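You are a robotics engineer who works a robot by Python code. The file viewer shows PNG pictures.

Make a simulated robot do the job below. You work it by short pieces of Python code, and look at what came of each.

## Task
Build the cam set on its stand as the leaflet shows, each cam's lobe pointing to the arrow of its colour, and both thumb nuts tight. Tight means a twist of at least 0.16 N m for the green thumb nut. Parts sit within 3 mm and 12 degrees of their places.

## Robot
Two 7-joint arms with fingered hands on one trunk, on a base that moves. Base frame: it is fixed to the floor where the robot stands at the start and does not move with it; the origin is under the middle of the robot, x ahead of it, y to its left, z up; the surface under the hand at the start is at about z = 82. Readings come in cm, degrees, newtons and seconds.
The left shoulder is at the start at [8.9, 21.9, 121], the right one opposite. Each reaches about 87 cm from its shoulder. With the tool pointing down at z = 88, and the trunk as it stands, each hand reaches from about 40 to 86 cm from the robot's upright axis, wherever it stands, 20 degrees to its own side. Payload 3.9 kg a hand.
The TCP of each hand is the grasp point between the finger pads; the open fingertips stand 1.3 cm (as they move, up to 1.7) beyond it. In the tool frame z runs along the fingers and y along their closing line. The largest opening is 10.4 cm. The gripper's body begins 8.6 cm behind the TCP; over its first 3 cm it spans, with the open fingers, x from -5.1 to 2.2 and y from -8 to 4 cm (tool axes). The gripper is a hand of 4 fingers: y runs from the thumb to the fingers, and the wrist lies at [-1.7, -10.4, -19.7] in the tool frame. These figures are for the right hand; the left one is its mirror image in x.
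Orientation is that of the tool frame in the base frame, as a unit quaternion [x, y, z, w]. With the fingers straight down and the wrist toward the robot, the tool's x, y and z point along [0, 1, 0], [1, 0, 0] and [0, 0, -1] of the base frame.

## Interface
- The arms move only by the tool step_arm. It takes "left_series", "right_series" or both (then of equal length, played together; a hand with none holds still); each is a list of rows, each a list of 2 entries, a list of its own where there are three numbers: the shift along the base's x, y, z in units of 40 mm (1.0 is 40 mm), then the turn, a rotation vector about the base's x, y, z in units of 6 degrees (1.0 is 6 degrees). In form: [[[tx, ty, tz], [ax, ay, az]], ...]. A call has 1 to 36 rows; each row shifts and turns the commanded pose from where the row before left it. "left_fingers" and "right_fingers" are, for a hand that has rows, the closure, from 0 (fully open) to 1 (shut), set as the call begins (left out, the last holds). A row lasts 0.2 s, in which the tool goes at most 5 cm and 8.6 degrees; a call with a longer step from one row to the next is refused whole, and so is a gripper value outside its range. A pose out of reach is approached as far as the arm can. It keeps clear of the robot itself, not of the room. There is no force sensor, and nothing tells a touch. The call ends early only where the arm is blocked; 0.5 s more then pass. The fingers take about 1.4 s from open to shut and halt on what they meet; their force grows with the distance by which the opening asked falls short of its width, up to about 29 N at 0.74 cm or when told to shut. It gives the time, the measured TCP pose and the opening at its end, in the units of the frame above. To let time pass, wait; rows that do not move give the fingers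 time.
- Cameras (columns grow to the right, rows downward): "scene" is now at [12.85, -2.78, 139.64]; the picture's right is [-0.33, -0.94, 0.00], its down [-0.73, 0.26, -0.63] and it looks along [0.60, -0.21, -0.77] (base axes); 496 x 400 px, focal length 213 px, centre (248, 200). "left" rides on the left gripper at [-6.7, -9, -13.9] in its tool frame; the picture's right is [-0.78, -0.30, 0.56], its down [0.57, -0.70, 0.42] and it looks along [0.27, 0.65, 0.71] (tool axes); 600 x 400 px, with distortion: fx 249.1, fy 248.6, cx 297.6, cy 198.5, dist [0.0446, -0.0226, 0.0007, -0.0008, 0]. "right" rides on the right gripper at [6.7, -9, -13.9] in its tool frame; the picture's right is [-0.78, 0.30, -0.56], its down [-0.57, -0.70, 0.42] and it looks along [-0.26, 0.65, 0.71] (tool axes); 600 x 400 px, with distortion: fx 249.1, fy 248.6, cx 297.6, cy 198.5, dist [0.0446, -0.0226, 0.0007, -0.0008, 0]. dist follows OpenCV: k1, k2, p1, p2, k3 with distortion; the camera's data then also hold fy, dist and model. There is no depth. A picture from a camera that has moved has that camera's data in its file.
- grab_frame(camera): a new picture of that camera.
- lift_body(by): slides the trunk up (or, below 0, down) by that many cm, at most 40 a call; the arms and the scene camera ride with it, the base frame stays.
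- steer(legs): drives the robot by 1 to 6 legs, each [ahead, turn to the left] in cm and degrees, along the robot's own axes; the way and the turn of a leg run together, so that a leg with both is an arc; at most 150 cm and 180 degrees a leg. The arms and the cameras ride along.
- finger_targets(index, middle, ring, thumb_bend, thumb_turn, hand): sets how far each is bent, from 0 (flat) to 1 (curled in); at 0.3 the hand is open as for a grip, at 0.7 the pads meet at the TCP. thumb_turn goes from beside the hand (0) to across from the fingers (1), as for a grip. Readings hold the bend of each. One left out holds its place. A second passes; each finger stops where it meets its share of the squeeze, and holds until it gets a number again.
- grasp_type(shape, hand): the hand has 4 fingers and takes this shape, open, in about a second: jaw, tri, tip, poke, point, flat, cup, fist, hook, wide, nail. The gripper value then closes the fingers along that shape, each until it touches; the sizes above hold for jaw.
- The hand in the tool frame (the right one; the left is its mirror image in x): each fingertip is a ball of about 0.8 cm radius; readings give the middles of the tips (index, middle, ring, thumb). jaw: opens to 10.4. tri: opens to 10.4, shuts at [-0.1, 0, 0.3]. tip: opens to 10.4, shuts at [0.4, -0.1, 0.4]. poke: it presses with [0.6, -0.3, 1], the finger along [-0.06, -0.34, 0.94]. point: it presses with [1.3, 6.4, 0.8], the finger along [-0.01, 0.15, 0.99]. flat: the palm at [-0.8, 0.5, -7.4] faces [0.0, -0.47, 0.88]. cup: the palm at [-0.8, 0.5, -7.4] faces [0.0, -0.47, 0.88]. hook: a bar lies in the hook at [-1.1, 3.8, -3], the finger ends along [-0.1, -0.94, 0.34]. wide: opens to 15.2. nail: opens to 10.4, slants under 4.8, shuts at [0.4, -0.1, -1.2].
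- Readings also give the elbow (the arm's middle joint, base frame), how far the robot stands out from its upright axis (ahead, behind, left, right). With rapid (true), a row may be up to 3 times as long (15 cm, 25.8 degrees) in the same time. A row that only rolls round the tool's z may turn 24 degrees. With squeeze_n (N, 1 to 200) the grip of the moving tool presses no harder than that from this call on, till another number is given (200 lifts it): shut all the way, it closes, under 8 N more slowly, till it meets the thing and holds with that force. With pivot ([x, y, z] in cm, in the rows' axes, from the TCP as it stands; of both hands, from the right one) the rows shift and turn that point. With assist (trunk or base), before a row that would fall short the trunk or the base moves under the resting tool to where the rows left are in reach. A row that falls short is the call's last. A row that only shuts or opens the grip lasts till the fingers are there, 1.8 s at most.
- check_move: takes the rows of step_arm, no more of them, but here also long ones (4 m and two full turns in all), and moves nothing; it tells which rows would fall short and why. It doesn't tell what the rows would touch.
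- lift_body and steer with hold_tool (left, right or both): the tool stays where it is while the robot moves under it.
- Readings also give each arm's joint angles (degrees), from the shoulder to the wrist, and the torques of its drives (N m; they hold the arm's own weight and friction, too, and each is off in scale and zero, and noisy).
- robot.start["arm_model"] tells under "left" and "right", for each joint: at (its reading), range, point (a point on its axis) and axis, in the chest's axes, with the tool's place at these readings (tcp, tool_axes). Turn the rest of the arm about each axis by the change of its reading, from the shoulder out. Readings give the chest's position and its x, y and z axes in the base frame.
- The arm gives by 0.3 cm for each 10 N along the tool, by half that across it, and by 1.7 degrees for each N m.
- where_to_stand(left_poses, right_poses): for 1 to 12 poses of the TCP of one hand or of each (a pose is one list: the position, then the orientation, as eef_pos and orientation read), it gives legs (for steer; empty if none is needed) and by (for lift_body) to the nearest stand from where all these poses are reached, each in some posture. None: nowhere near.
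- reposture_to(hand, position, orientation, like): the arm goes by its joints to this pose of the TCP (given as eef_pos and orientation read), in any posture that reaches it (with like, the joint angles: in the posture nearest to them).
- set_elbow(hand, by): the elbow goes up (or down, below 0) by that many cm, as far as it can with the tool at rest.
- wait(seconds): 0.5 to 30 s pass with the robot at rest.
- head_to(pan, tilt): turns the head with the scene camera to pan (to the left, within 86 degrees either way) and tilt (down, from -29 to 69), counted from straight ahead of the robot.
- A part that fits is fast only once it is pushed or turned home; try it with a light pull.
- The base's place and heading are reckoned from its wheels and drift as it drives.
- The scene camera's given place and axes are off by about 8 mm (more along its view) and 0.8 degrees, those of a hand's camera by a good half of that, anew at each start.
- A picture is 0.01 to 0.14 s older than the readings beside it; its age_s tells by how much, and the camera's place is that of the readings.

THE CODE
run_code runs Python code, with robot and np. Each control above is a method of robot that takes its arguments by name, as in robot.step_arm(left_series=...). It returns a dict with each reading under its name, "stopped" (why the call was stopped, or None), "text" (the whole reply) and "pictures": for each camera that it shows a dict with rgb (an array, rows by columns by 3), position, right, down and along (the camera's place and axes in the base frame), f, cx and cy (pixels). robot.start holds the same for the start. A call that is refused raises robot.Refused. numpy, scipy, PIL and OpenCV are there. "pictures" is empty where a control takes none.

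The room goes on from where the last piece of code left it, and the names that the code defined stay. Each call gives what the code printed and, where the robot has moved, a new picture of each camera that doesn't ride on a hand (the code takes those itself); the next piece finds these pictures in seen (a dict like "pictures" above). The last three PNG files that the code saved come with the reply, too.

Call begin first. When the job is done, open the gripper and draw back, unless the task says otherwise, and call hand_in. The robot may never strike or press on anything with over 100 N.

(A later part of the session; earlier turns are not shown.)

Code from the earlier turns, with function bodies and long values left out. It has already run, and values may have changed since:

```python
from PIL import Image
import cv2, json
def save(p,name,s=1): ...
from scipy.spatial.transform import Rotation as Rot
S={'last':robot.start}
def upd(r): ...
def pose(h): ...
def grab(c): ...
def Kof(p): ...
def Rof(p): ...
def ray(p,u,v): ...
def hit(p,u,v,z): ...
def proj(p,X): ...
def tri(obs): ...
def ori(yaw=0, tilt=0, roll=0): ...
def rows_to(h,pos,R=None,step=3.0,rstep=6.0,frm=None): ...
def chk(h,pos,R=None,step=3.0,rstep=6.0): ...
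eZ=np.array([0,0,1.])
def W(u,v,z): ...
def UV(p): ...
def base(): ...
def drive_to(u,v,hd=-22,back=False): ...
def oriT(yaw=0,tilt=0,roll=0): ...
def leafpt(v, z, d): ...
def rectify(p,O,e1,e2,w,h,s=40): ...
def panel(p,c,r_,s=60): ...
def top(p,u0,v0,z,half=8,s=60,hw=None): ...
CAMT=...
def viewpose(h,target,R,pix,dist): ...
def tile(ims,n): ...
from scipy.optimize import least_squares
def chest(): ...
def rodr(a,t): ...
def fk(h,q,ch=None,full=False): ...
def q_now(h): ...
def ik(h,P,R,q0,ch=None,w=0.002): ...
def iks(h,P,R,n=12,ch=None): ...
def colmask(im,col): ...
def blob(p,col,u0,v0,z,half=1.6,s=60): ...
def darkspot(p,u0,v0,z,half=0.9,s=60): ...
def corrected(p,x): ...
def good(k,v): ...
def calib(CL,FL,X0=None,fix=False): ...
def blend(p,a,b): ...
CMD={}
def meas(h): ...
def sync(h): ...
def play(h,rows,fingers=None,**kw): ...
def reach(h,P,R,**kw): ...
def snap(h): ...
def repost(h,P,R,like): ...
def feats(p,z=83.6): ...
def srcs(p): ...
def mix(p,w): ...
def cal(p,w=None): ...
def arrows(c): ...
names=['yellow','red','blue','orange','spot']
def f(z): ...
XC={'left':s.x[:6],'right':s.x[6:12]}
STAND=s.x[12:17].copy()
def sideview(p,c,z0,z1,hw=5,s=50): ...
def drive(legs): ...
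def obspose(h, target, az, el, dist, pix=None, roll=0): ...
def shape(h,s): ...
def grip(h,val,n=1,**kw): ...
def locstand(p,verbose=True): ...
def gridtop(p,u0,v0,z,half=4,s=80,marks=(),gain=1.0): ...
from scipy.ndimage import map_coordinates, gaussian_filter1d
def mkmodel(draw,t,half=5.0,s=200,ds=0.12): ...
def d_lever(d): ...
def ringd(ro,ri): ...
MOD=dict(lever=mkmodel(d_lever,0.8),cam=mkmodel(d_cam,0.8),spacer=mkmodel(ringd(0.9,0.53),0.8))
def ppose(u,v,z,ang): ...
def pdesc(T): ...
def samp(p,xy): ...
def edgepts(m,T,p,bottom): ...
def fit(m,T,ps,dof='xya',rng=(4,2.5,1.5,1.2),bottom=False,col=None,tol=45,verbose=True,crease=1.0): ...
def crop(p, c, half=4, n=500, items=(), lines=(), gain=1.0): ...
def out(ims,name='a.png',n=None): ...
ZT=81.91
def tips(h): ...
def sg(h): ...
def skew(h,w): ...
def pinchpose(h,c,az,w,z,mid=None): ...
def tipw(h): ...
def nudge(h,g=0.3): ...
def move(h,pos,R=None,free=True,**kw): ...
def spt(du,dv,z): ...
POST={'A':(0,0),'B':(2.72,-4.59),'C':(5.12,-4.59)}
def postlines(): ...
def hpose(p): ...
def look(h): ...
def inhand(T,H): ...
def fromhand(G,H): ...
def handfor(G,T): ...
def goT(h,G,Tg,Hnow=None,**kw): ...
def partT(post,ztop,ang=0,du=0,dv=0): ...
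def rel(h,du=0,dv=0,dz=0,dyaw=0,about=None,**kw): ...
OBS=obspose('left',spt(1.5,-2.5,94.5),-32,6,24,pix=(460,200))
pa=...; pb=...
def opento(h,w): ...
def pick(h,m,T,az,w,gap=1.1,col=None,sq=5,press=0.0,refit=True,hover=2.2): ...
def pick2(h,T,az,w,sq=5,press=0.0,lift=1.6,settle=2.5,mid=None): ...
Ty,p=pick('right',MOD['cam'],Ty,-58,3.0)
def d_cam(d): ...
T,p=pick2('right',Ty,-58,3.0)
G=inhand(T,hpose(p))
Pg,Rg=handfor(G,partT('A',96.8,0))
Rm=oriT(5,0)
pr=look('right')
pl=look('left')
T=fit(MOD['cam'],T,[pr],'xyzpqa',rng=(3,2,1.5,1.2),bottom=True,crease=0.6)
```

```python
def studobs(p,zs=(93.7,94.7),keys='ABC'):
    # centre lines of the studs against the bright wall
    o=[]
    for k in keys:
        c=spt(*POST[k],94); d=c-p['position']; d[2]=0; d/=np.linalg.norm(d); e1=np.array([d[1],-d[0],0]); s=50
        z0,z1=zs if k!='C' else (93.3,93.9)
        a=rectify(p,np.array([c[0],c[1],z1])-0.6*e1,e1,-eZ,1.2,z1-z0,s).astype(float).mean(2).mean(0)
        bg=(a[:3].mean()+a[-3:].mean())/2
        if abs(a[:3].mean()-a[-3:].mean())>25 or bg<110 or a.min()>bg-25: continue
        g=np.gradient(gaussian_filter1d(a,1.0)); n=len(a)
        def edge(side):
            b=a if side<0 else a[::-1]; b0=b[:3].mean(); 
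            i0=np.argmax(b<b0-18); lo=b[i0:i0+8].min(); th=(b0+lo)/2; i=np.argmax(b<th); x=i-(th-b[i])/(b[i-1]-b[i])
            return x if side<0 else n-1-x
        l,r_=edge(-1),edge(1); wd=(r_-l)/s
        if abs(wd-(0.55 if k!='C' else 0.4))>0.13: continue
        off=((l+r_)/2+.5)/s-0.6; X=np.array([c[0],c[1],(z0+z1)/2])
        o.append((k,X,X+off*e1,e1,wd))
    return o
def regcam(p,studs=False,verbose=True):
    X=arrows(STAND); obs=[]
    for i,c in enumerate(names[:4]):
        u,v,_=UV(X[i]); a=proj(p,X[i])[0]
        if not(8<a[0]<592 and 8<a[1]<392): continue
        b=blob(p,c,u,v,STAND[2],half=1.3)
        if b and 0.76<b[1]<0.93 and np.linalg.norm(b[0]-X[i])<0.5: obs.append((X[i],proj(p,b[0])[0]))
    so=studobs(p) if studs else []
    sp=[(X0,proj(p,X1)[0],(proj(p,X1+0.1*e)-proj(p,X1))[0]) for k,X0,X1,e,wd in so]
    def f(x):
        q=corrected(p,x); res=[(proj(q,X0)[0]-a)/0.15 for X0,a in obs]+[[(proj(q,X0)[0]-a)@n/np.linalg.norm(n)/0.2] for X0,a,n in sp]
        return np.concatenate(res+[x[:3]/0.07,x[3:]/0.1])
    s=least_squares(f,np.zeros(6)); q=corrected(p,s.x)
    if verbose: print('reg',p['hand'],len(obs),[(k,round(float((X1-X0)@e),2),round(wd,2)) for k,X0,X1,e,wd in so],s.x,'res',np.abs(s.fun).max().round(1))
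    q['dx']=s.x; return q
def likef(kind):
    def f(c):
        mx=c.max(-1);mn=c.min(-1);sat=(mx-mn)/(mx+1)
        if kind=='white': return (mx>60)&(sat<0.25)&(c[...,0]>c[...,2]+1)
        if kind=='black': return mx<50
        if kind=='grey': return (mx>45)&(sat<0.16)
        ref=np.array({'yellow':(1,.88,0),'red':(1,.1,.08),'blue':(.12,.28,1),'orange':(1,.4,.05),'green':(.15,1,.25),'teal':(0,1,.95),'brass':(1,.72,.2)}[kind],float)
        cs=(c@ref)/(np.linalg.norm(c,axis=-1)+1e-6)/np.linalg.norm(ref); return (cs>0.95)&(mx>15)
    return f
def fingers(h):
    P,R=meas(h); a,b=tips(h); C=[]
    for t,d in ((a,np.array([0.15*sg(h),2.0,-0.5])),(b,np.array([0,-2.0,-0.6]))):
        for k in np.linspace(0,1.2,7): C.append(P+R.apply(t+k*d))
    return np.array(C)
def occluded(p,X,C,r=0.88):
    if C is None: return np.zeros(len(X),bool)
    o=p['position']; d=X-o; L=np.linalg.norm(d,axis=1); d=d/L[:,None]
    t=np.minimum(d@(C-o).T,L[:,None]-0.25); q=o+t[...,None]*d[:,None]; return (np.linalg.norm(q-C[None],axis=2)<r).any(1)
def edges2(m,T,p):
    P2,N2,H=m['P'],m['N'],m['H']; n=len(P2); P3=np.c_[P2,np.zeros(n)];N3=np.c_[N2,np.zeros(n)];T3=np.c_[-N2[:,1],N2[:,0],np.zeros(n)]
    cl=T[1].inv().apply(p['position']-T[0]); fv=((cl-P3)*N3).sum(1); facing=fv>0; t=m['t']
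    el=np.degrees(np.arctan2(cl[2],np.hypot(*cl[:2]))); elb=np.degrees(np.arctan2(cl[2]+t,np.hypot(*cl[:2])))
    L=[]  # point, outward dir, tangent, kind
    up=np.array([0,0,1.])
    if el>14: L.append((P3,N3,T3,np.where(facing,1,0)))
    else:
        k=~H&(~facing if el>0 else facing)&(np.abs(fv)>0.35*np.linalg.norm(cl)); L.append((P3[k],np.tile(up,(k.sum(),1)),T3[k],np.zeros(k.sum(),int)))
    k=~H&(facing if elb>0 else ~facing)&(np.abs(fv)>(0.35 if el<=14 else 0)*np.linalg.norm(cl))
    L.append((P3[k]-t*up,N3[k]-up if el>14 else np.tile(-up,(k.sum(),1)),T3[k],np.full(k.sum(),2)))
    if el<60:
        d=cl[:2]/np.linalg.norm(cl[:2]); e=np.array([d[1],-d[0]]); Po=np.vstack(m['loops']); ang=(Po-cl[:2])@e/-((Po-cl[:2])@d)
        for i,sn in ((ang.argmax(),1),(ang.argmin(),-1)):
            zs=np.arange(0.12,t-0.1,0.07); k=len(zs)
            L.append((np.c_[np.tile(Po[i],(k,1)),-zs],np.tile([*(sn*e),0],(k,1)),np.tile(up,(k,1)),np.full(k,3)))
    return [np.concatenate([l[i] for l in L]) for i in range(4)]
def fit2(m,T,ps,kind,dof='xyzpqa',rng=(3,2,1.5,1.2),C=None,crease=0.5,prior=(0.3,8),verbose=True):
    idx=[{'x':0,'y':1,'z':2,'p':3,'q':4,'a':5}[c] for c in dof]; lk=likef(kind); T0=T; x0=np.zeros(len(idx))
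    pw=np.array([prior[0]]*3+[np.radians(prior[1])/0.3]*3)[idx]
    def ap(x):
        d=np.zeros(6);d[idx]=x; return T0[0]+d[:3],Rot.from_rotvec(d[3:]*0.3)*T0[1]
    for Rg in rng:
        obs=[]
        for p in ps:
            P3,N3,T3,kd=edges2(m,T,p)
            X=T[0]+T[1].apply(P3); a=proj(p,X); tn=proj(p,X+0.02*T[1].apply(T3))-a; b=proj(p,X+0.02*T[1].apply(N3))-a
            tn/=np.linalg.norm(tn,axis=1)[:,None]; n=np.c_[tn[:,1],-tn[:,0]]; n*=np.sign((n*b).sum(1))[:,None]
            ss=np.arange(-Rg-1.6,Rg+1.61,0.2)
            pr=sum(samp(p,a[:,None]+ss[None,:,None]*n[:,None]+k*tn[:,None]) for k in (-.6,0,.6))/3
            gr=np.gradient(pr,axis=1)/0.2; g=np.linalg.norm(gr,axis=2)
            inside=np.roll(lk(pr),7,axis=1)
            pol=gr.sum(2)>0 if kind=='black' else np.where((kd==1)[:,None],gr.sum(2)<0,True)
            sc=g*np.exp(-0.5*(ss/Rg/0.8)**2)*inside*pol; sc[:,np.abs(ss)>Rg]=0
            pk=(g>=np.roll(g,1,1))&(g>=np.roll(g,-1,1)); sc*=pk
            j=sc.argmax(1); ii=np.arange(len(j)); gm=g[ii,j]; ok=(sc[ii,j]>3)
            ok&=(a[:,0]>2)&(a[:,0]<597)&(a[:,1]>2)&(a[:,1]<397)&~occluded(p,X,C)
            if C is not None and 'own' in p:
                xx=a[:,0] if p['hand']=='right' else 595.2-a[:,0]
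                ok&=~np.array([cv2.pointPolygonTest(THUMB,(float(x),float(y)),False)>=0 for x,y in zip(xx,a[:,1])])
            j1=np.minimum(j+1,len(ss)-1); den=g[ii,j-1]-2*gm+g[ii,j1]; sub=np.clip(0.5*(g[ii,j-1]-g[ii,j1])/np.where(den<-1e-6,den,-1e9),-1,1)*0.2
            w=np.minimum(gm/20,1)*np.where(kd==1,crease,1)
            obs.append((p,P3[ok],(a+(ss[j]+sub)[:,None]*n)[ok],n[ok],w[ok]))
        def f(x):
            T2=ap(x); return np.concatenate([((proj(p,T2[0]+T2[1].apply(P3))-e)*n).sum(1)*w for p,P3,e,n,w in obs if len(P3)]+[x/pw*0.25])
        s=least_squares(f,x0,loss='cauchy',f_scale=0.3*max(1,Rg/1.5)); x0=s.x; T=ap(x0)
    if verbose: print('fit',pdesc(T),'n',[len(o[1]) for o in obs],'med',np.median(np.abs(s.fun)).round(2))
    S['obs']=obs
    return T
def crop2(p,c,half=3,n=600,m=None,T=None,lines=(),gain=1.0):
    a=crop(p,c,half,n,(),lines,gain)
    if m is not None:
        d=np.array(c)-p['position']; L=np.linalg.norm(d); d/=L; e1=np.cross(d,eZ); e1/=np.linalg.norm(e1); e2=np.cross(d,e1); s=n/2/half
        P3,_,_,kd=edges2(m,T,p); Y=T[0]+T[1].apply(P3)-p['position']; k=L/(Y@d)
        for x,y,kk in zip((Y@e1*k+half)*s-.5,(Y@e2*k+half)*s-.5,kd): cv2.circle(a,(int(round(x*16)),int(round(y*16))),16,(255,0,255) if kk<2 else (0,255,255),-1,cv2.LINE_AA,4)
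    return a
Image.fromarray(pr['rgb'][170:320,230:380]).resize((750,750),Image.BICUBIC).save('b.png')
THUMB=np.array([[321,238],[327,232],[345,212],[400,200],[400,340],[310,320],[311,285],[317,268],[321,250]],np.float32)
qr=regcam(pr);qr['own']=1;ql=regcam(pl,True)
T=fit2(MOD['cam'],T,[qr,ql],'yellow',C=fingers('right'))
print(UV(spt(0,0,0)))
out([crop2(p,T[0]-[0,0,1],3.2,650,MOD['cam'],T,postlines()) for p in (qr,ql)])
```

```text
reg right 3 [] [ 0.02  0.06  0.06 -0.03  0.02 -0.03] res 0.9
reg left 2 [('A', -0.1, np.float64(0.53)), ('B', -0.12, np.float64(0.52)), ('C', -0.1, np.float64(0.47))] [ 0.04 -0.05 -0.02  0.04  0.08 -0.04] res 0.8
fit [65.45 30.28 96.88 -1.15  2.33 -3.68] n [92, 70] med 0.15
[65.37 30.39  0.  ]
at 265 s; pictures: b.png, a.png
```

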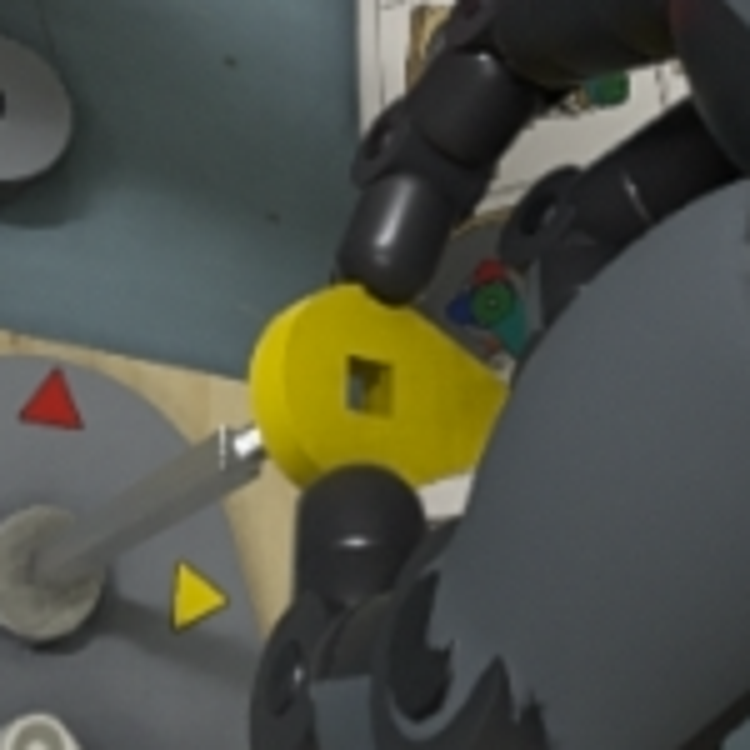

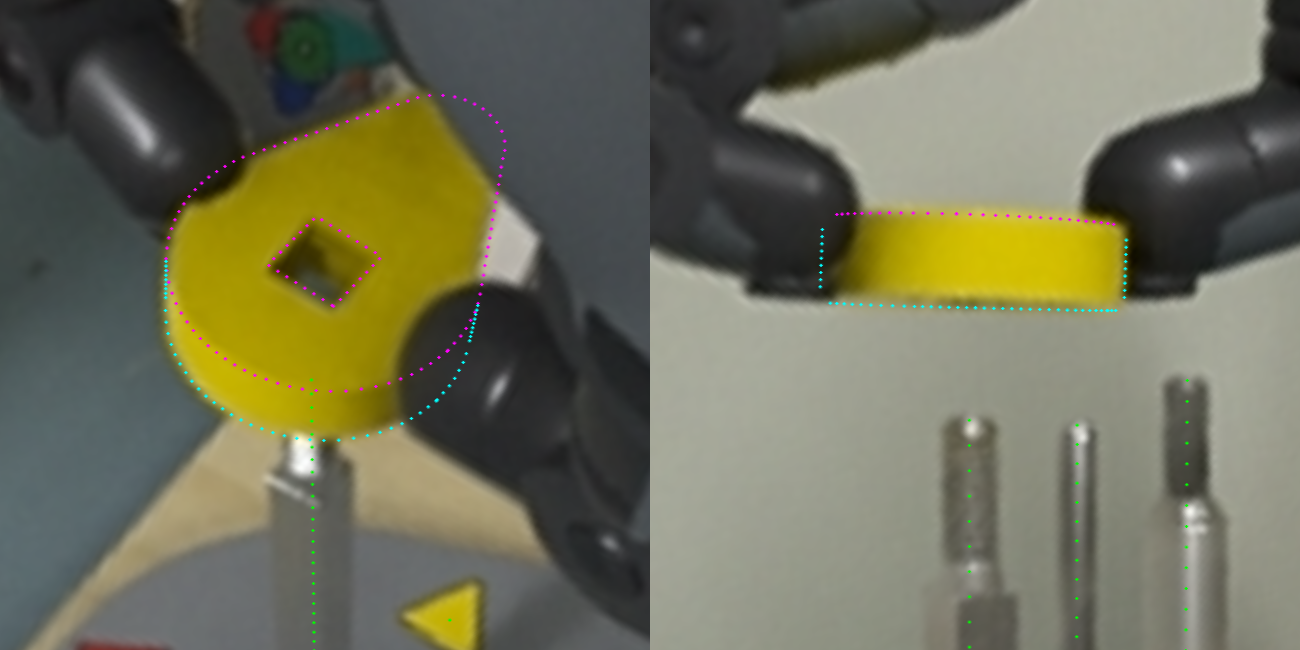

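```python
THUMB=np.array([[318,274],[325,252],[331,236],[345,220],[378,203],[420,200],[420,340],[290,340],[290,290],[305,282]],np.float32)
def corr(h,T,Tg,gain=1.0,**kw):
    Q=Tg[1]*T[1].inv(); P,R=CMD[h]; kw.setdefault('free',False); kw.setdefault('step',0.5); kw.setdefault('rstep',2.5); kw.setdefault('quiet',True)
    return move(h,Tg[0]+Q.apply(P-T[0]),Q*R,**kw)
def other(h): return 'left' if h=='right' else 'right'
def see(h,m,T,kind,rng=(3,2,1.5,1.2),dof='xyzpqa',verbose=False,**kw):
    q=regcam(look(h),verbose=verbose); q['own']=1; o=regcam(look(other(h)),True,verbose=verbose)
    T=fit2(m,T,[q,o],kind,dof,rng,C=fingers(h),**kw); S['ps']=(q,o); return T
def showT(m,T,name='a.png',half=3.0,n=520,gain=1.0,dz=-0.7):
    out([crop2(p,T[0]+[0,0,dz],half,n,m,T,postlines(),gain) for p in S['ps']],name)
Tg=partT('A',96.0); corr('right',T,Tg)
T=see('right',MOD['cam'],Tg,'yellow')
Tg=partT('A',96.0); corr('right',T,Tg)
rel('right',dz=-1.6,step=0.3,quiet=True)
T=see('right',MOD['cam'],partT('A',94.4),'yellow',verbose=True); showT(MOD['cam'],T)
```

```text
fit [65.35 30.5  95.91  4.8   1.5  -0.62] n [107, 53] med 0.16
reg right 3 [] [ 0.05  0.03  0.06  0.    0.03 -0.03] res 0.8
reg left 2 [('A', -0.08, np.float64(0.56))] [ 0.03 -0.03 -0.01 -0.    0.09 -0.09] res 0.9
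fit [65.44 30.31 94.31  0.02  2.3  -1.88] n [92, 51] med 0.23
at 269 s; pictures: scene, a.png
```

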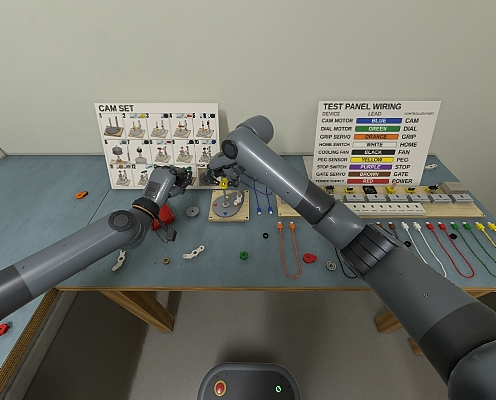

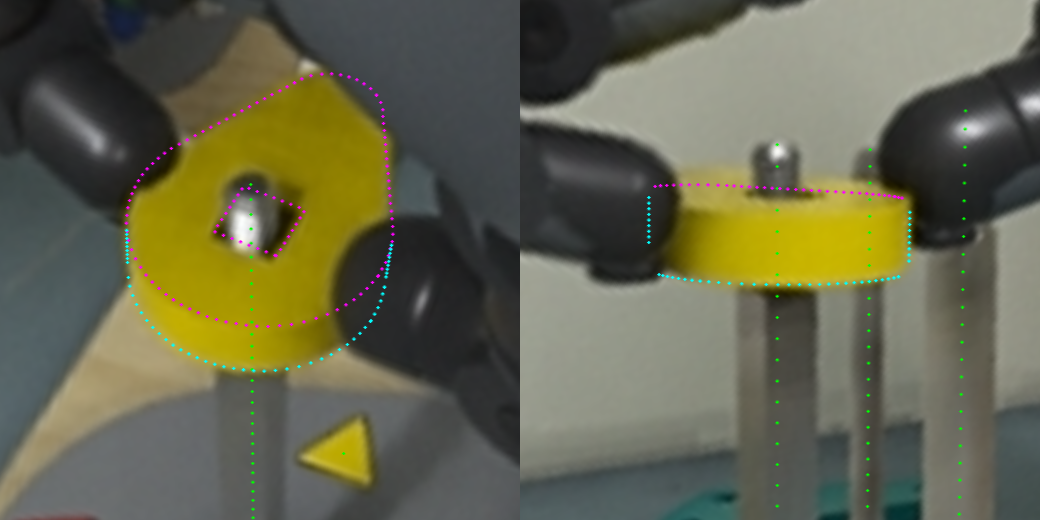

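```python
def likef(kind):
    def f(c):
        mx=c.max(-1);mn=c.min(-1);sat=(mx-mn)/(mx+1)
        if kind=='white': return (mx>60)&(sat<0.25)&(c[...,0]>c[...,2]+1)
        if kind=='black': return mx<50
        if kind=='grey': return (mx>45)&(sat<0.16)
        ref=np.array({'yellow':(1,.88,0),'red':(1,.1,.08),'blue':(.12,.28,1),'orange':(1,.4,.05),'green':(.15,1,.25),'teal':(0,1,.95),'brass':(1,.72,.2)}[kind],float)
        ref=ref-ref.mean(); d=c-c.mean(-1,keepdims=True)
        cs=(d@ref)/(np.linalg.norm(d,axis=-1)+1e-6)/np.linalg.norm(ref); return (cs>0.93)&(mx>15)&(sat>0.27)
    return f
for a0 in (-4,0,4):
    T=fit2(MOD['cam'],partT('A',94.33,a0),S['ps'],'yellow',C=fingers('right'),rng=(3,3,2,1.5,1.2))
showT(MOD['cam'],T)
Image.fromarray(gridtop(S['ps'][0],65.37,30.39,94.33,3,110)).save('b.png')
```

```text
fit [65.41 30.3  94.37 -2.77 -0.58 -0.08] n [93, 58] med 0.18
fit [65.41 30.3  94.37 -2.74 -0.58 -0.08] n [92, 58] med 0.18
fit [65.41 30.3  94.37 -2.71 -0.58 -0.08] n [92, 58] med 0.19
at 269 s; pictures: a.png, b.png
```

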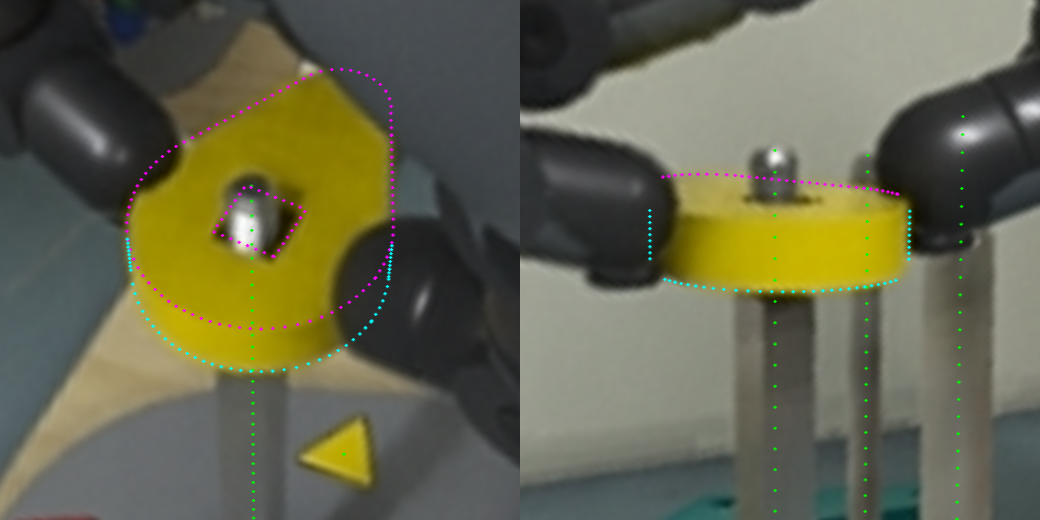

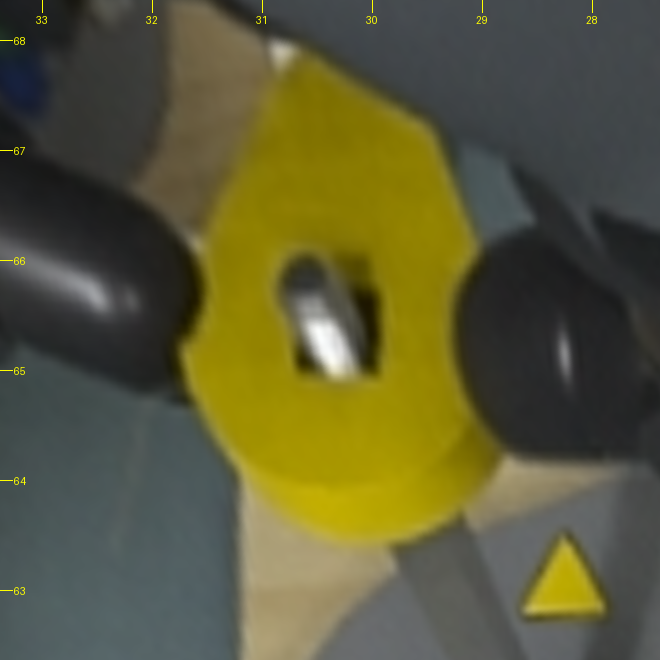

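```python
Tg=partT('A',94.3); corr('right',T,Tg)
T=see('right',MOD['cam'],Tg,'yellow')
e=UV(T[0]-Tg[0]); print(e)
if np.hypot(*e[:2])>0.025: corr('right',T,Tg)
rel('right',dz=-0.8,step=0.15)
T=see('right',MOD['cam'],partT('A',93.5),'yellow',rng=(4,3,2,1.5,1.2)); showT(MOD['cam'],T)
```

```text
fit [65.34 30.38 94.43  1.14 -0.44 -0.29] n [98, 61] med 0.16
[-0.03 -0.01  0.13]
right at [65.75 30.46 92.5 ] err [0.02 0.05 0.04] rot [ 0.4 -0.4  0.1] w 2.31 q [ 54  12 -39  76  53 -74 -18] elb [ 36   0 105]
fit [65.37 30.41 93.49  0.96 -1.06  0.36] n [97, 61] med 0.14
at 271 s; pictures: scene, a.png
```

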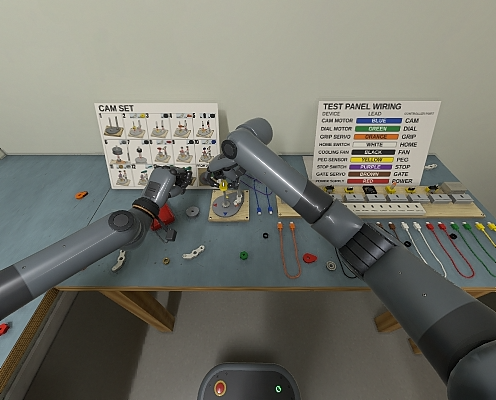

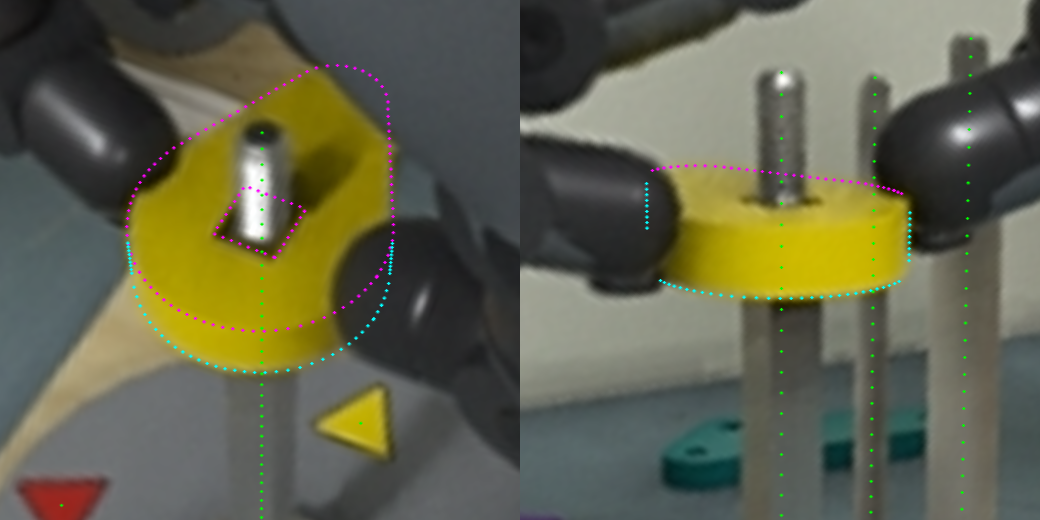

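```python
def release(h,w,up=7):
    r=grip(h,1-(w+0.8)/10.3); print('opened',r[h+'_grip_width'])
    rel(h,0,0,up,step=1.5,free=True,quiet=True)
def stack(ps=None,name='s.png',zc=89,half=7,n=600,items=()):
    if ps is None: ps=[regcam(look(h),verbose=False) for h in ('right','left')]
    S['ps']=ps
    out([crop(p,spt(1.3,-2.2,zc),half,n,items) for p in ps],name)
rel('right',dz=-1.2,step=0.25)
release('right',3.0)
stack(items=[(MOD['cam'],partT('A',85.35)),(MOD['lever'],partT('B',85.35))])
for m,k,po in (('cam','yellow','A'),('lever','white','B')):
    fit2(MOD[m],partT(po,85.35),S['ps'],k,dof='za')
```

```text
right at [65.84 30.42 91.25] err [ 0.1   0.   -0.01] rot [ 0.3 -0.3  0.1] w 2.29 q [ 54  12 -39  76  53 -73 -19] elb [ 36   0 105]
opened 3.74
fit [65.37 30.39 85.47  0.6   0.    0.  ] n [141, 183] med 0.24
fit [68.12 25.82 85.49  0.05  0.    0.  ] n [209, 239] med 0.2
at 276 s; pictures: scene, s.png
```

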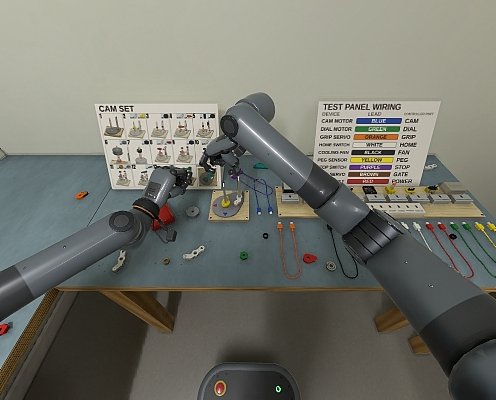

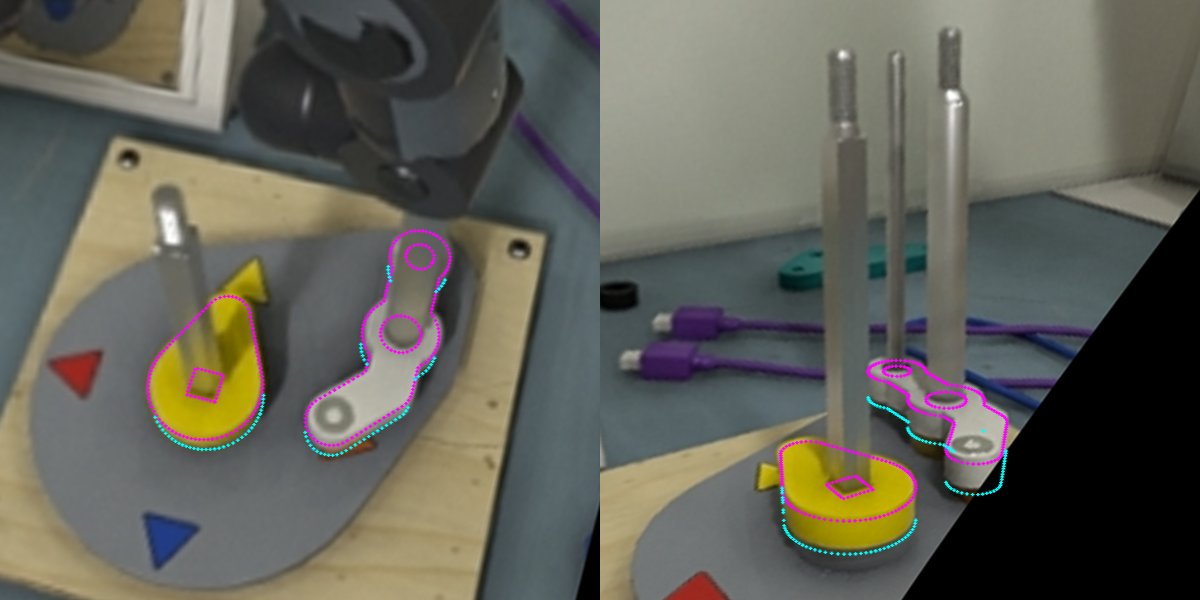

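```python
def hover(h,m,T,kind,az,w,gap=1.1,dof='xy',hv=2.2,zsafe=None,rng=(5,3,2,1.5,1.2)):
    opento(h,min(w+gap,4.5))
    P,R=pinchpose(h,T[0],az,w,ZT-0.36)
    cur=CMD[h][0]; zs=zsafe or max(P[2]+8,min(cur[2],101))
    if not reach(h,[P[0],P[1],zs],R): raise Exception('no reach')
    move(h,[P[0],P[1],zs],R,quiet=True)
    if not reach(h,P,R): raise Exception('no reach')
    move(h,P+[0,0,hv+1.5],R,step=2,quiet=True)
    move(h,P+[0,0,hv],R,step=1)
    p=look(h); p['own']=1
    T=fit2(m,T,[p],kind,dof,rng,C=fingers(h),prior=(1,20))
    out([crop2(p,T[0],2.5,450,gain=1.5),crop2(p,T[0],2.5,450,m,T,[np.array(tipw(h))],gain=1.5)])
    return T
move('right',W(58,20,101),oriT(45,0),quiet=True)
Ts=hover('right',MOD['spacer'],ppose(54.2,17.15,ZT+0.8,0),'black',60,1.8)
pl=look('left'); print(proj(pl,Ts[0]))
```

```text
right at [54.52 16.92 83.76] err [-0.05  0.06  0.01] rot [ 0.   0.  -0.2] w 2.92 q [ 17  30 -38 115  32 -69   7] elb [ 22 -12  96]
fit [53.98 17.01 82.71  0.    0.    0.  ] n [81] med 0.18
[[-11242.51    -55.38]]
at 282 s; pictures: scene, a.png
```

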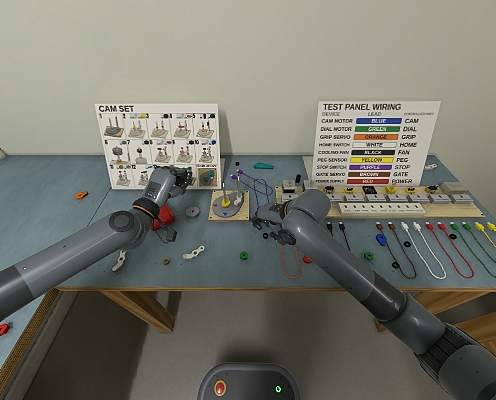

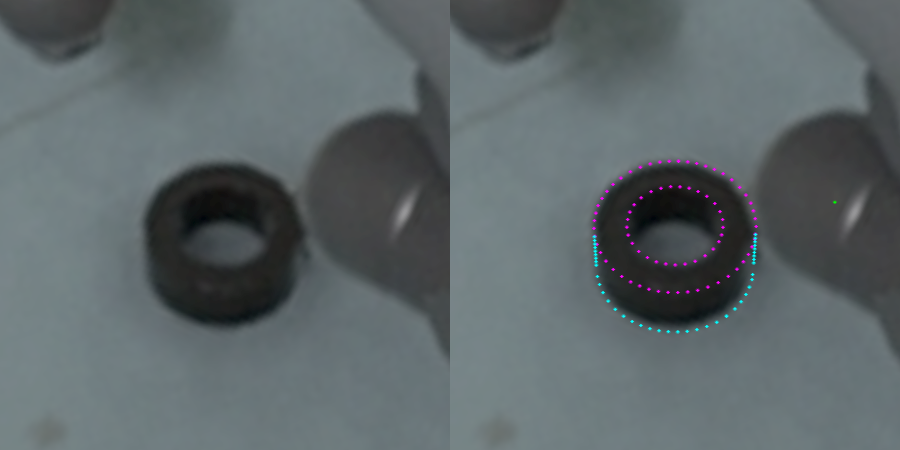

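```python
MOD['spacer']=mkmodel(ringd(0.88,0.53),0.68,ds=0.08)
def inhandfit(h,m,T,kind,p,show=True,dof='xyzpq'):
    p['own']=1
    T=fit2(m,T,[p],kind,dof,(4,3,2,1.5,1.2),C=fingers(h),prior=(0.15,6)); G=inhand(T,hpose(p)); print('G',G[0])
    if show: out([crop2(p,T[0],2.5,450,gain=1.5),crop2(p,T[0],2.5,450,m,T,[np.array(tipw(h))],gain=1.5)])
    return T,G
p=look('right');p['own']=1
Ts=fit2(MOD['spacer'],(Ts[0]-[0,0,0.12],Ts[1]),[p],'black','xy',C=fingers('right'),prior=(1,20))
T,p=pick2('right',Ts,60,1.8)
T,G=inhandfit('right',MOD['spacer'],T,'black',p)
```

```text
fit [54.04 17.04 82.59  0.    0.    0.  ] n [116] med 0.2
right at [54.37 16.83 81.47] err [-0.05  0.08 -0.08] rot [ 0.   0.  -0.2] w 2.96 q [ 16  30 -39 113  30 -66   6] elb [ 20 -13  96]
closed 1.22 (array([ 0.77,  1.11, -1.22]), array([ 0.12, -1.77, -1.33]))
lifted 1.23
settled 1.22 (array([ 0.77,  1.11, -1.22]), array([ 0.12, -1.7 , -1.24]))
fit [53.75 16.79 84.43  0.    0.32 -0.55] n [101] med 0.13
G [ 0.51 -0.49 -1.32]
at 289 s; pictures: scene, a.png
```

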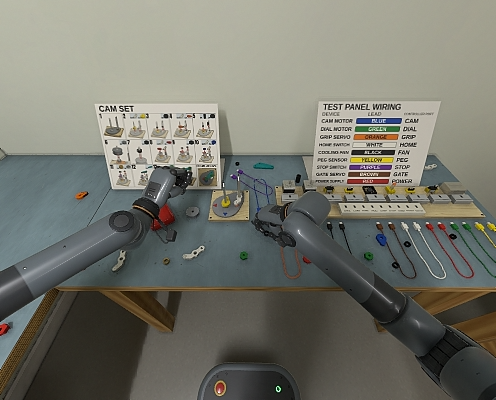

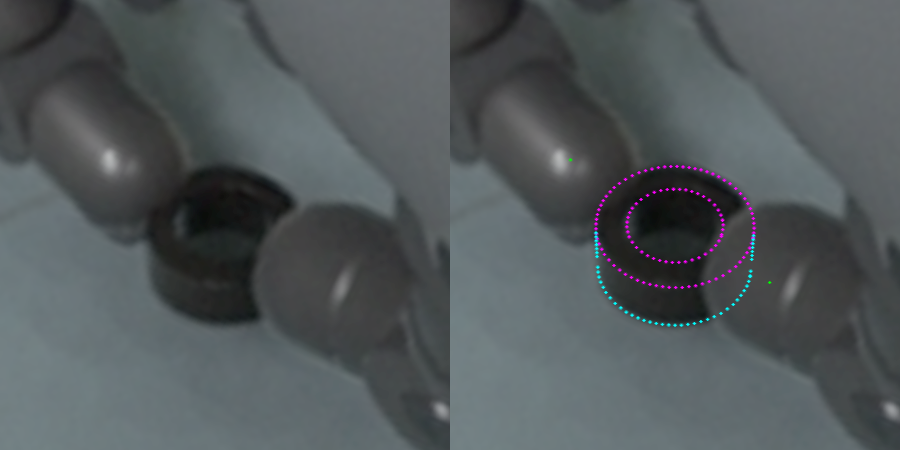

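```python
def fixdepth(h,G,z):
    c=CAMT[h][0]+CAMT[h][1]@XC[h][:3]; d=G[0]-c; return (c+d*(z-c[2])/d[2],G[1])
def level(T):
    z=T[1].apply([0,0,1]); ax=np.cross(z,eZ); return T[0],Rot.from_rotvec(ax/np.linalg.norm(ax)*np.arccos(z[2]) if np.linalg.norm(ax)>1e-6 else np.zeros(3))*T[1]
def carry(h,G,Tg,via=(),zs=100.5):
    P,R=CMD[h]; move(h,[P[0],P[1],max(P[2],zs-2)],None,step=2,quiet=True)
    Pg,Rg=handfor(G,Tg)
    for Pv,Rv in list(via)+[([Pg[0],Pg[1],max(Pg[2]+2,zs-2)],Rg)]:
        if not reach(h,Pv,Rv,step=2.5,rstep=5): raise Exception('no reach')
        move(h,Pv,Rv,step=2.5,rstep=5,quiet=True)
    r=move(h,Pg,Rg,step=1)
    return fromhand(G,meas(h))
def ringT(post,ztop,T): return spt(*POST[post],ztop),level(T)[1]
G=fixdepth('right',G,-1.0); print(G[0])
T=carry('right',G,ringT('A',96.5,T))
T=see('right',MOD['spacer'],T,'black',dof='xyzpq',verbose=True); showT(MOD['spacer'],T,half=2.2,gain=1.4)
```

```text
[ 0.35 -0.28 -1.  ]
right at [65.86 30.34 95.6 ] err [0.05 0.01 0.09] rot [-0.   0.1  0.1] w 1.22 q [ 52  13 -40  86  38 -75  13] elb [ 35  -1 104]
reg right 2 [] [ 0.05 -0.03  0.08  0.04  0.06 -0.01] res 1.1
reg left 1 [('A', -0.1, np.float64(0.53)), ('B', -0.13, np.float64(0.52)), ('C', -0.12, np.float64(0.46))] [ 0.03 -0.06 -0.04  0.09  0.09  0.01] res 1.0
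fit [65.41 30.42 96.69  0.1  -1.75  1.15] n [86, 45] med 0.13
at 294 s; pictures: scene, a.png
```

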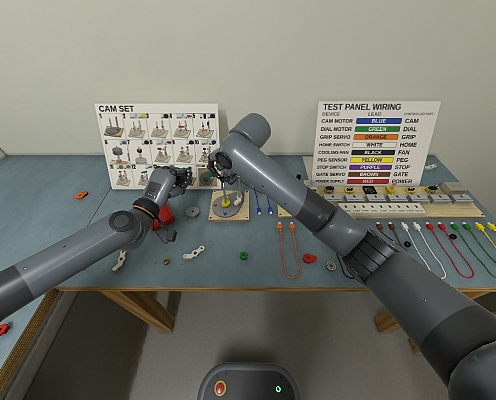

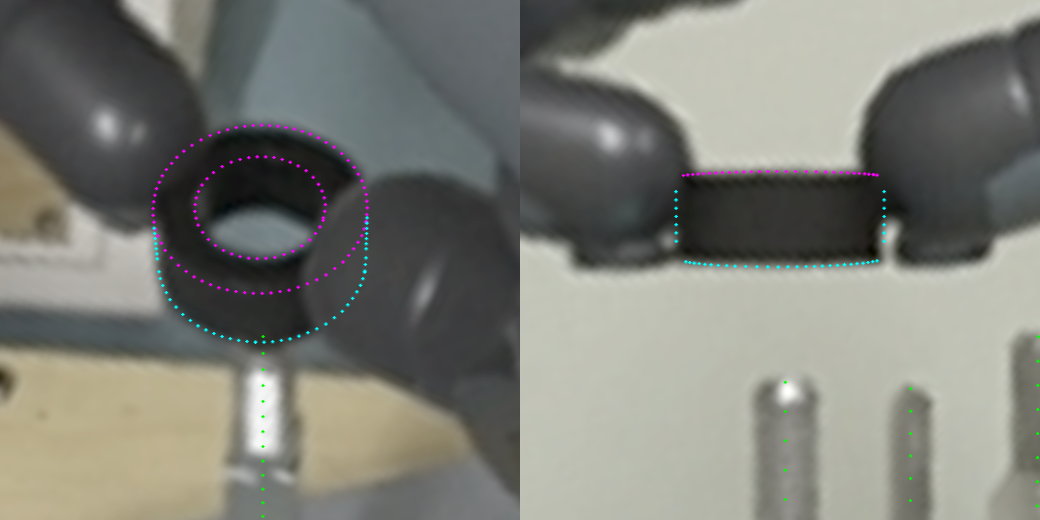

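```python
MOD['spacer']=mkmodel(ringd(0.88,0.53),0.70,ds=0.08)
ZSH=93.33
def thread(h,m,kind,T,post,ang=None,zend=92.7,tol=0.03,name='a.png',half=2.5,gain=1.0,zstud=None):
    dof='xyzpq' if ang is None else 'xyzpqa'; t=m['t']
    tg=lambda z,T: ringT(post,z,T) if ang is None else partT(post,z,ang)
    def align(z,T,tol,n):
        for i in range(n):
            Tg=tg(z,T); corr(h,T,Tg); T=see(h,m,Tg,kind,dof=dof)
            e=UV(T[0]-Tg[0]); er=np.degrees((T[1]*Tg[1].inv()).magnitude())
            if abs(e[2])>0.3 or np.hypot(*e[:2])>0.35: print('OFF',e); return T,False
            if np.hypot(*e[:2])<tol and er<2.5: break
        return T,True
    T,ok=align(94.95+t+0.3,T,0.08,2)
    if ok:
        Tg=tg(T[0][2],T); corr(h,T,Tg); T=Tg
        T,ok=align(zstud or ZSH+t+0.3,T,tol,3)
    if ok:
        Tg=tg(T[0][2],T)
        if np.linalg.norm(T[0]-Tg[0])>tol: corr(h,T,Tg)
        z=ZSH+t-0.5; rel(h,dz=z-T[0][2],step=0.15,quiet=True); Tg=tg(z,T)
        T=see(h,m,Tg,kind,dof=dof,rng=(5,3,2,1.5,1.2)); ok=abs(T[0][2]-z)<0.2 and np.degrees((T[1]*Tg[1].inv()).magnitude())<6
    showT(m,T,name,half=half,gain=gain,n=420)
    if ok and zend<T[0][2]: rel(h,dz=zend-T[0][2],step=0.25,quiet=True)
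    print('ok',ok,'w',S['last'][h+'_grip_width']); return T,ok
T,ok=thread('right',MOD['spacer'],'black',T,'A',gain=1.4)
if ok:
    release('right',1.8); stack(items=[(MOD['spacer'],partT('A',86.18))],n=500)
```

```text
fit [65.33 30.36 95.98  0.08  0.46 -0.16] n [95, 43] med 0.1
fit [65.41 30.39 94.2   0.1   1.74 -1.5 ] n [91, 42] med 0.15
fit [65.36 30.4  94.33  0.15  4.53 -1.77] n [90, 44] med 0.18
fit [65.33 30.44 94.42  0.22 -4.71  3.25] n [93, 34] med 0.13
fit [65.43 30.31 93.38  0.3   6.44 -3.86] n [79, 47] med 0.14
ok False w 1.22
at 300 s; pictures: scene, a.png
```

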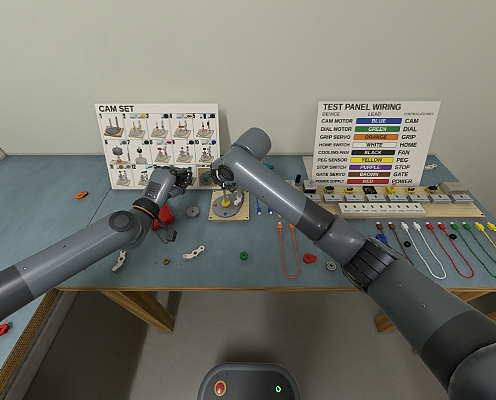

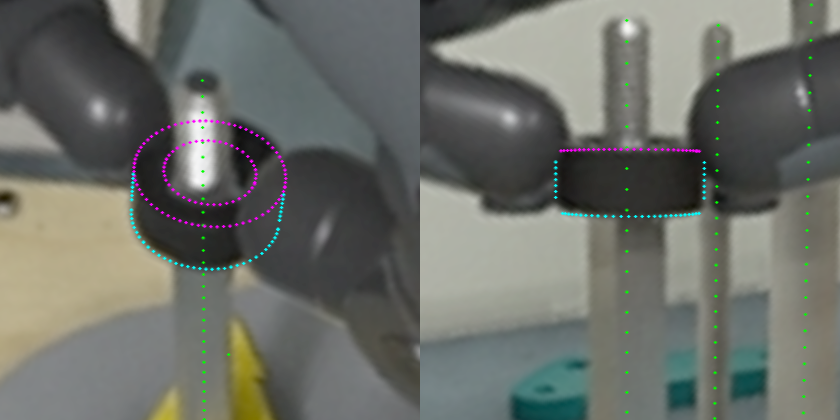

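```python
_edges2=edges2
def edges2(m,T,p):
    L=_edges2(m,T,p)
    if m.get('near'):
        P2,N2,H=m['P'],m['N'],m['H']; cl=T[1].inv().apply(p['position']-T[0]); el=np.degrees(np.arctan2(cl[2],np.hypot(*cl[:2])))
        if el<=14:
            keep=L[3]!=0; L=[l[keep] for l in L]
            fv=((cl[:2]-P2)*N2).sum(1); k=~H&(fv>0.35*np.linalg.norm(cl)); n=k.sum()
            add=[np.c_[P2[k],np.zeros(n)],np.tile([0,0,1.],(n,1)),np.c_[-N2[k,1],N2[k,0],np.zeros(n)],np.zeros(n,int)]
            L=[np.concatenate([a,b]) for a,b in zip(L,add)]
    return L
MOD['spacer']['near']=True
T=fit2(MOD['spacer'],ringT('A',93.45,T),S['ps'],'black','xyzpq',C=fingers('right'))
rel('right',dz=-0.7,step=0.25)
release('right',1.8); stack(items=[(MOD['spacer'],partT('A',86.18))],n=500)
fit2(MOD['spacer'],partT('A',86.18),S['ps'],'black',dof='z');
```

```text
fit [65.38 30.31 93.46  0.15  2.18 -3.59] n [78, 54] med 0.21
right at [65.85 30.26 91.6 ] err [ 0.02 -0.04 -0.08] rot [-0.3  0.3 -0. ] w 1.22 q [ 48  12 -42  84  36 -70  12] elb [ 34  -1 103]
opened 2.59
fit [65.37 30.39 86.17  0.35  0.    0.  ] n [97, 104] med 0.28
at 304 s; pictures: scene, s.png
```

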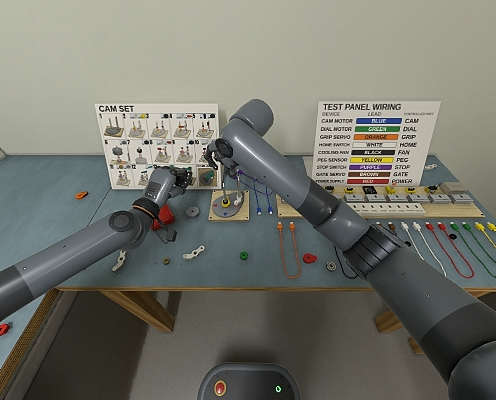

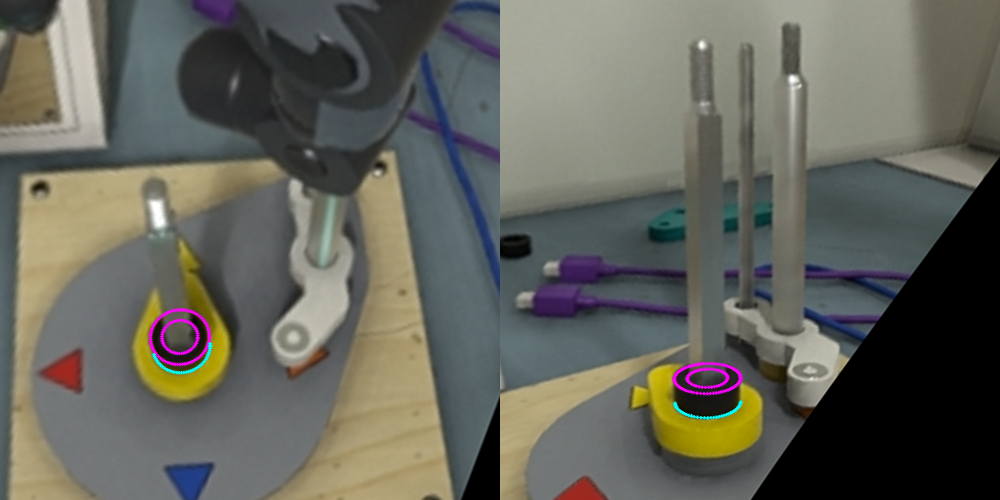

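```python
def thread(h,m,kind,T,post,ang=None,zend=92.7,tol=0.035,name='a.png',half=2.5,gain=1.0,zstud=None,ttol=2.5):
    dof='xyzpq' if ang is None else 'xyzpqa'; t=m['t']
    tg=lambda z,T: ringT(post,z,T) if ang is None else partT(post,z,ang)
    def align(z,T,tol,n,tilt=True):
        for i in range(n):
            Tg=tg(z,T)
            if not tilt and ang is None: T=(T[0],Tg[1])
            corr(h,T,Tg); T=see(h,m,Tg,kind,dof=dof if tilt or ang is not None else 'xyz')
            e=UV(T[0]-Tg[0]); er=np.degrees((T[1]*Tg[1].inv()).magnitude())
            if abs(e[2])>0.3 or np.hypot(*e[:2])>0.35: print('OFF',e); return T,False
            if np.hypot(*e[:2])<tol and er<ttol: break
        return T,True
    T,ok=align(94.95+t+0.3,T,0.08,2)
    if ok:
        Tg=tg(T[0][2],T); corr(h,T,Tg); T=Tg
        T,ok=align(zstud or ZSH+t+0.3,T,tol,3,tilt=False)
    if ok:
        Tg=tg(T[0][2],T)
        if np.linalg.norm(T[0]-Tg[0])>tol: corr(h,T,Tg)
        z=ZSH+t-0.5; rel(h,dz=z-T[0][2],step=0.15,quiet=True); Tg=tg(z,T)
        T=see(h,m,Tg,kind,dof=dof,rng=(5,3,2,1.5,1.2)); ok=abs(T[0][2]-z)<0.2 and np.degrees((T[1]*Tg[1].inv()).magnitude())<7
    showT(m,T,name,half=half,gain=gain,n=420)
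    if ok and zend<T[0][2]: rel(h,dz=zend-T[0][2],step=0.25,quiet=True)
    print('ok',ok,'w',S['last'][h+'_grip_width']); return T,ok
move('right',W(56,2,101),oriT(15,0),quiet=True)
Ts=hover('right',MOD['spacer'],ppose(51.45,-26.7,ZT+0.7,0),'black',0,1.8)
```

```text
right at [ 51.45 -27.17  83.68] err [ 0.06 -0.01 -0.07] rot [-0.2 -0.  -0. ] w 2.96 q [ -9  32  14 110  27 -70  13] elb [  8 -16  96]
fit [ 51.3  -26.67  82.61   0.     0.     0.  ] n [123] med 0.15
at 314 s; pictures: scene, a.png
```

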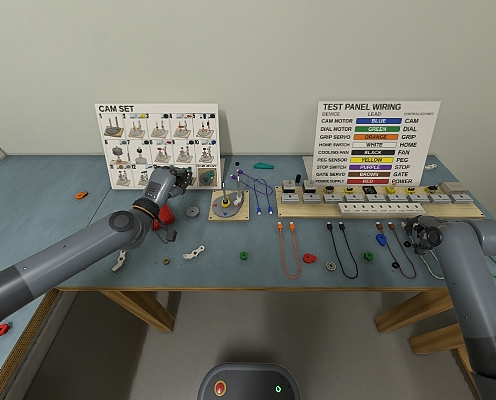

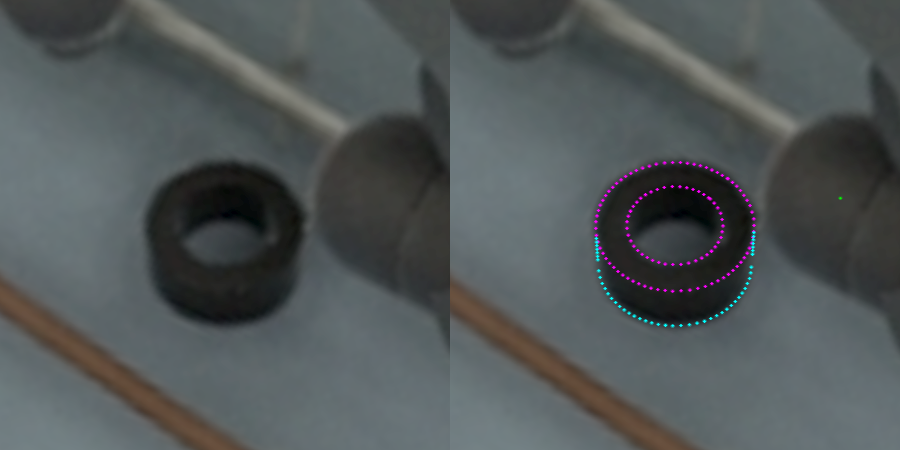

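```python
def ringcarry(h,G,post,ztop,yaw,via=()):
    Tg=(spt(*POST[post],ztop),level((0,oriT(yaw,0)*G[1]))[1]); return carry(h,G,Tg,via)
def ringjob(h,m,kind,Ts,az,w,post,yaw,via=(),zseat=None,zend=92.7,gz=-1.05):
    T,p=pick2(h,Ts,az,w,settle=1)
    wd=S['last'][h+'_grip_width']
    if not (w-1.0<wd<w+0.1): print('bad width'); out([crop(p,T[0],3)]); return None,False
    T,G=inhandfit(h,m,T,kind,p,show=False); G=fixdepth(h,G,gz)
    T=ringcarry(h,G,post,94.95+m['t']+0.9,yaw,via)
    T=see(h,m,T,kind,dof='xyzpq',rng=(4,3,2,1.5,1.2))
    T,ok=thread(h,m,kind,T,post,gain=1.4 if kind=='black' else 1,zend=zend)
    if ok:
        release(h,w); stack(items=[(m,partT(post,zseat))],n=450)
        print('seat',end=' '); fit2(m,partT(post,zseat),S['ps'],kind,dof='z')
    return T,ok
VIA=[(W(56,4,100),oriT(15,0))]
T,ok=ringjob('right',MOD['spacer'],'black',Ts,0,1.8,'B',50,VIA,86.18,zend=93.0)
```

```text
right at [ 51.24 -27.12  81.61] err [-0.    0.02  0.06] rot [-0.2 -0.1 -0. ] w 2.96 q [-10  31  13 108  26 -67  12] elb [  8 -16  95]
closed 1.2 (array([ 0.81,  1.11, -1.23]), array([ 0.12, -1.79, -1.26]))
lifted 1.2
settled 1.2 (array([ 0.81,  1.11, -1.23]), array([ 0.01, -1.66, -1.29]))
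fit [ 50.84 -26.57  84.43  -0.     2.52   0.07] n [95] med 0.11
G [ 0.46 -0.43 -1.21]
right at [68.75 25.8  95.52] err [ 0.11 -0.07  0.01] rot [-0.2  0.1 -0.1] w 1.16 q [ 51  17 -34  83  46 -72  -1] elb [ 36  -3 104]
fit [68.17 25.66 96.67 65.19  2.02 -6.19] n [96, 56] med 0.13
fit [68.15 25.81 95.96 65.36 -1.72  1.76] n [96, 43] med 0.14
fit [68.13 25.87 94.28 65.38 -0.    0.  ] n [97, 52] med 0.22
fit [68.02 25.77 94.37 65.38 -0.    0.  ] n [96, 50] med 0.2
fit [68.15 25.8  94.32 65.38 -0.    0.  ] n [95, 46] med 0.2
fit [68.12 25.91 93.62 64.43 -8.77 12.85] n [78, 66] med 0.18
ok False w 1.19
at 335 s; pictures: scene, a.png
```

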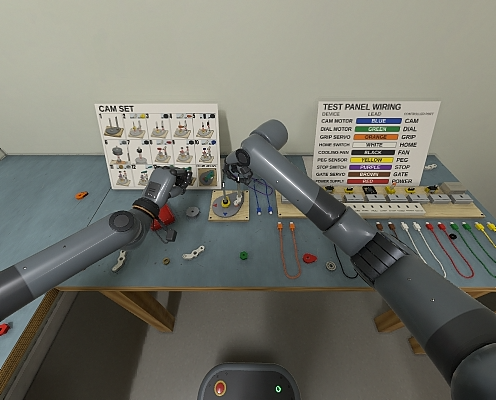

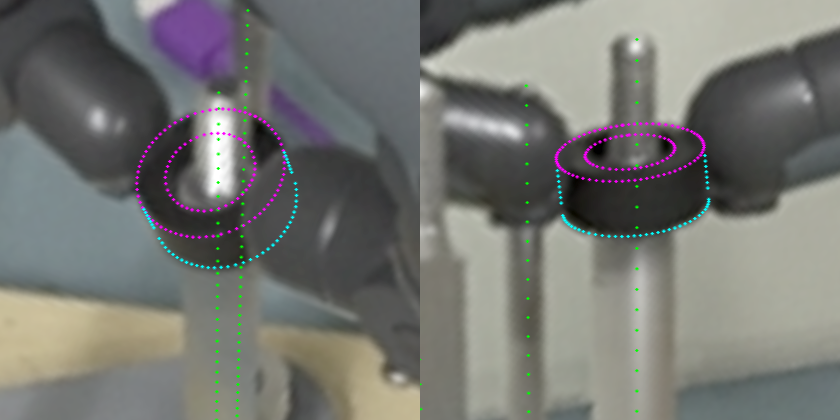

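```python
rel('right',0.04,-0.06,0,quiet=True)
T=see('right',MOD['spacer'],T,'black',dof='xyzpq',verbose=True)
r=grip('right',0.76)
pl=look('left');pr=look('right')
out([crop(p,spt(*POST['B'],90),6,500) for p in (pr,pl)])
```

```text
reg right 2 [] [ 0.04  0.03  0.02 -0.01  0.03 -0.02] res 0.5
reg left 1 [] [ 0.05 -0.04 -0.02  0.02  0.04 -0.04] res 0.8
fit [68.12 25.88 93.54 64.85 -6.47 10.23] n [75, 62] med 0.14
at 336 s; pictures: scene, a.png
```

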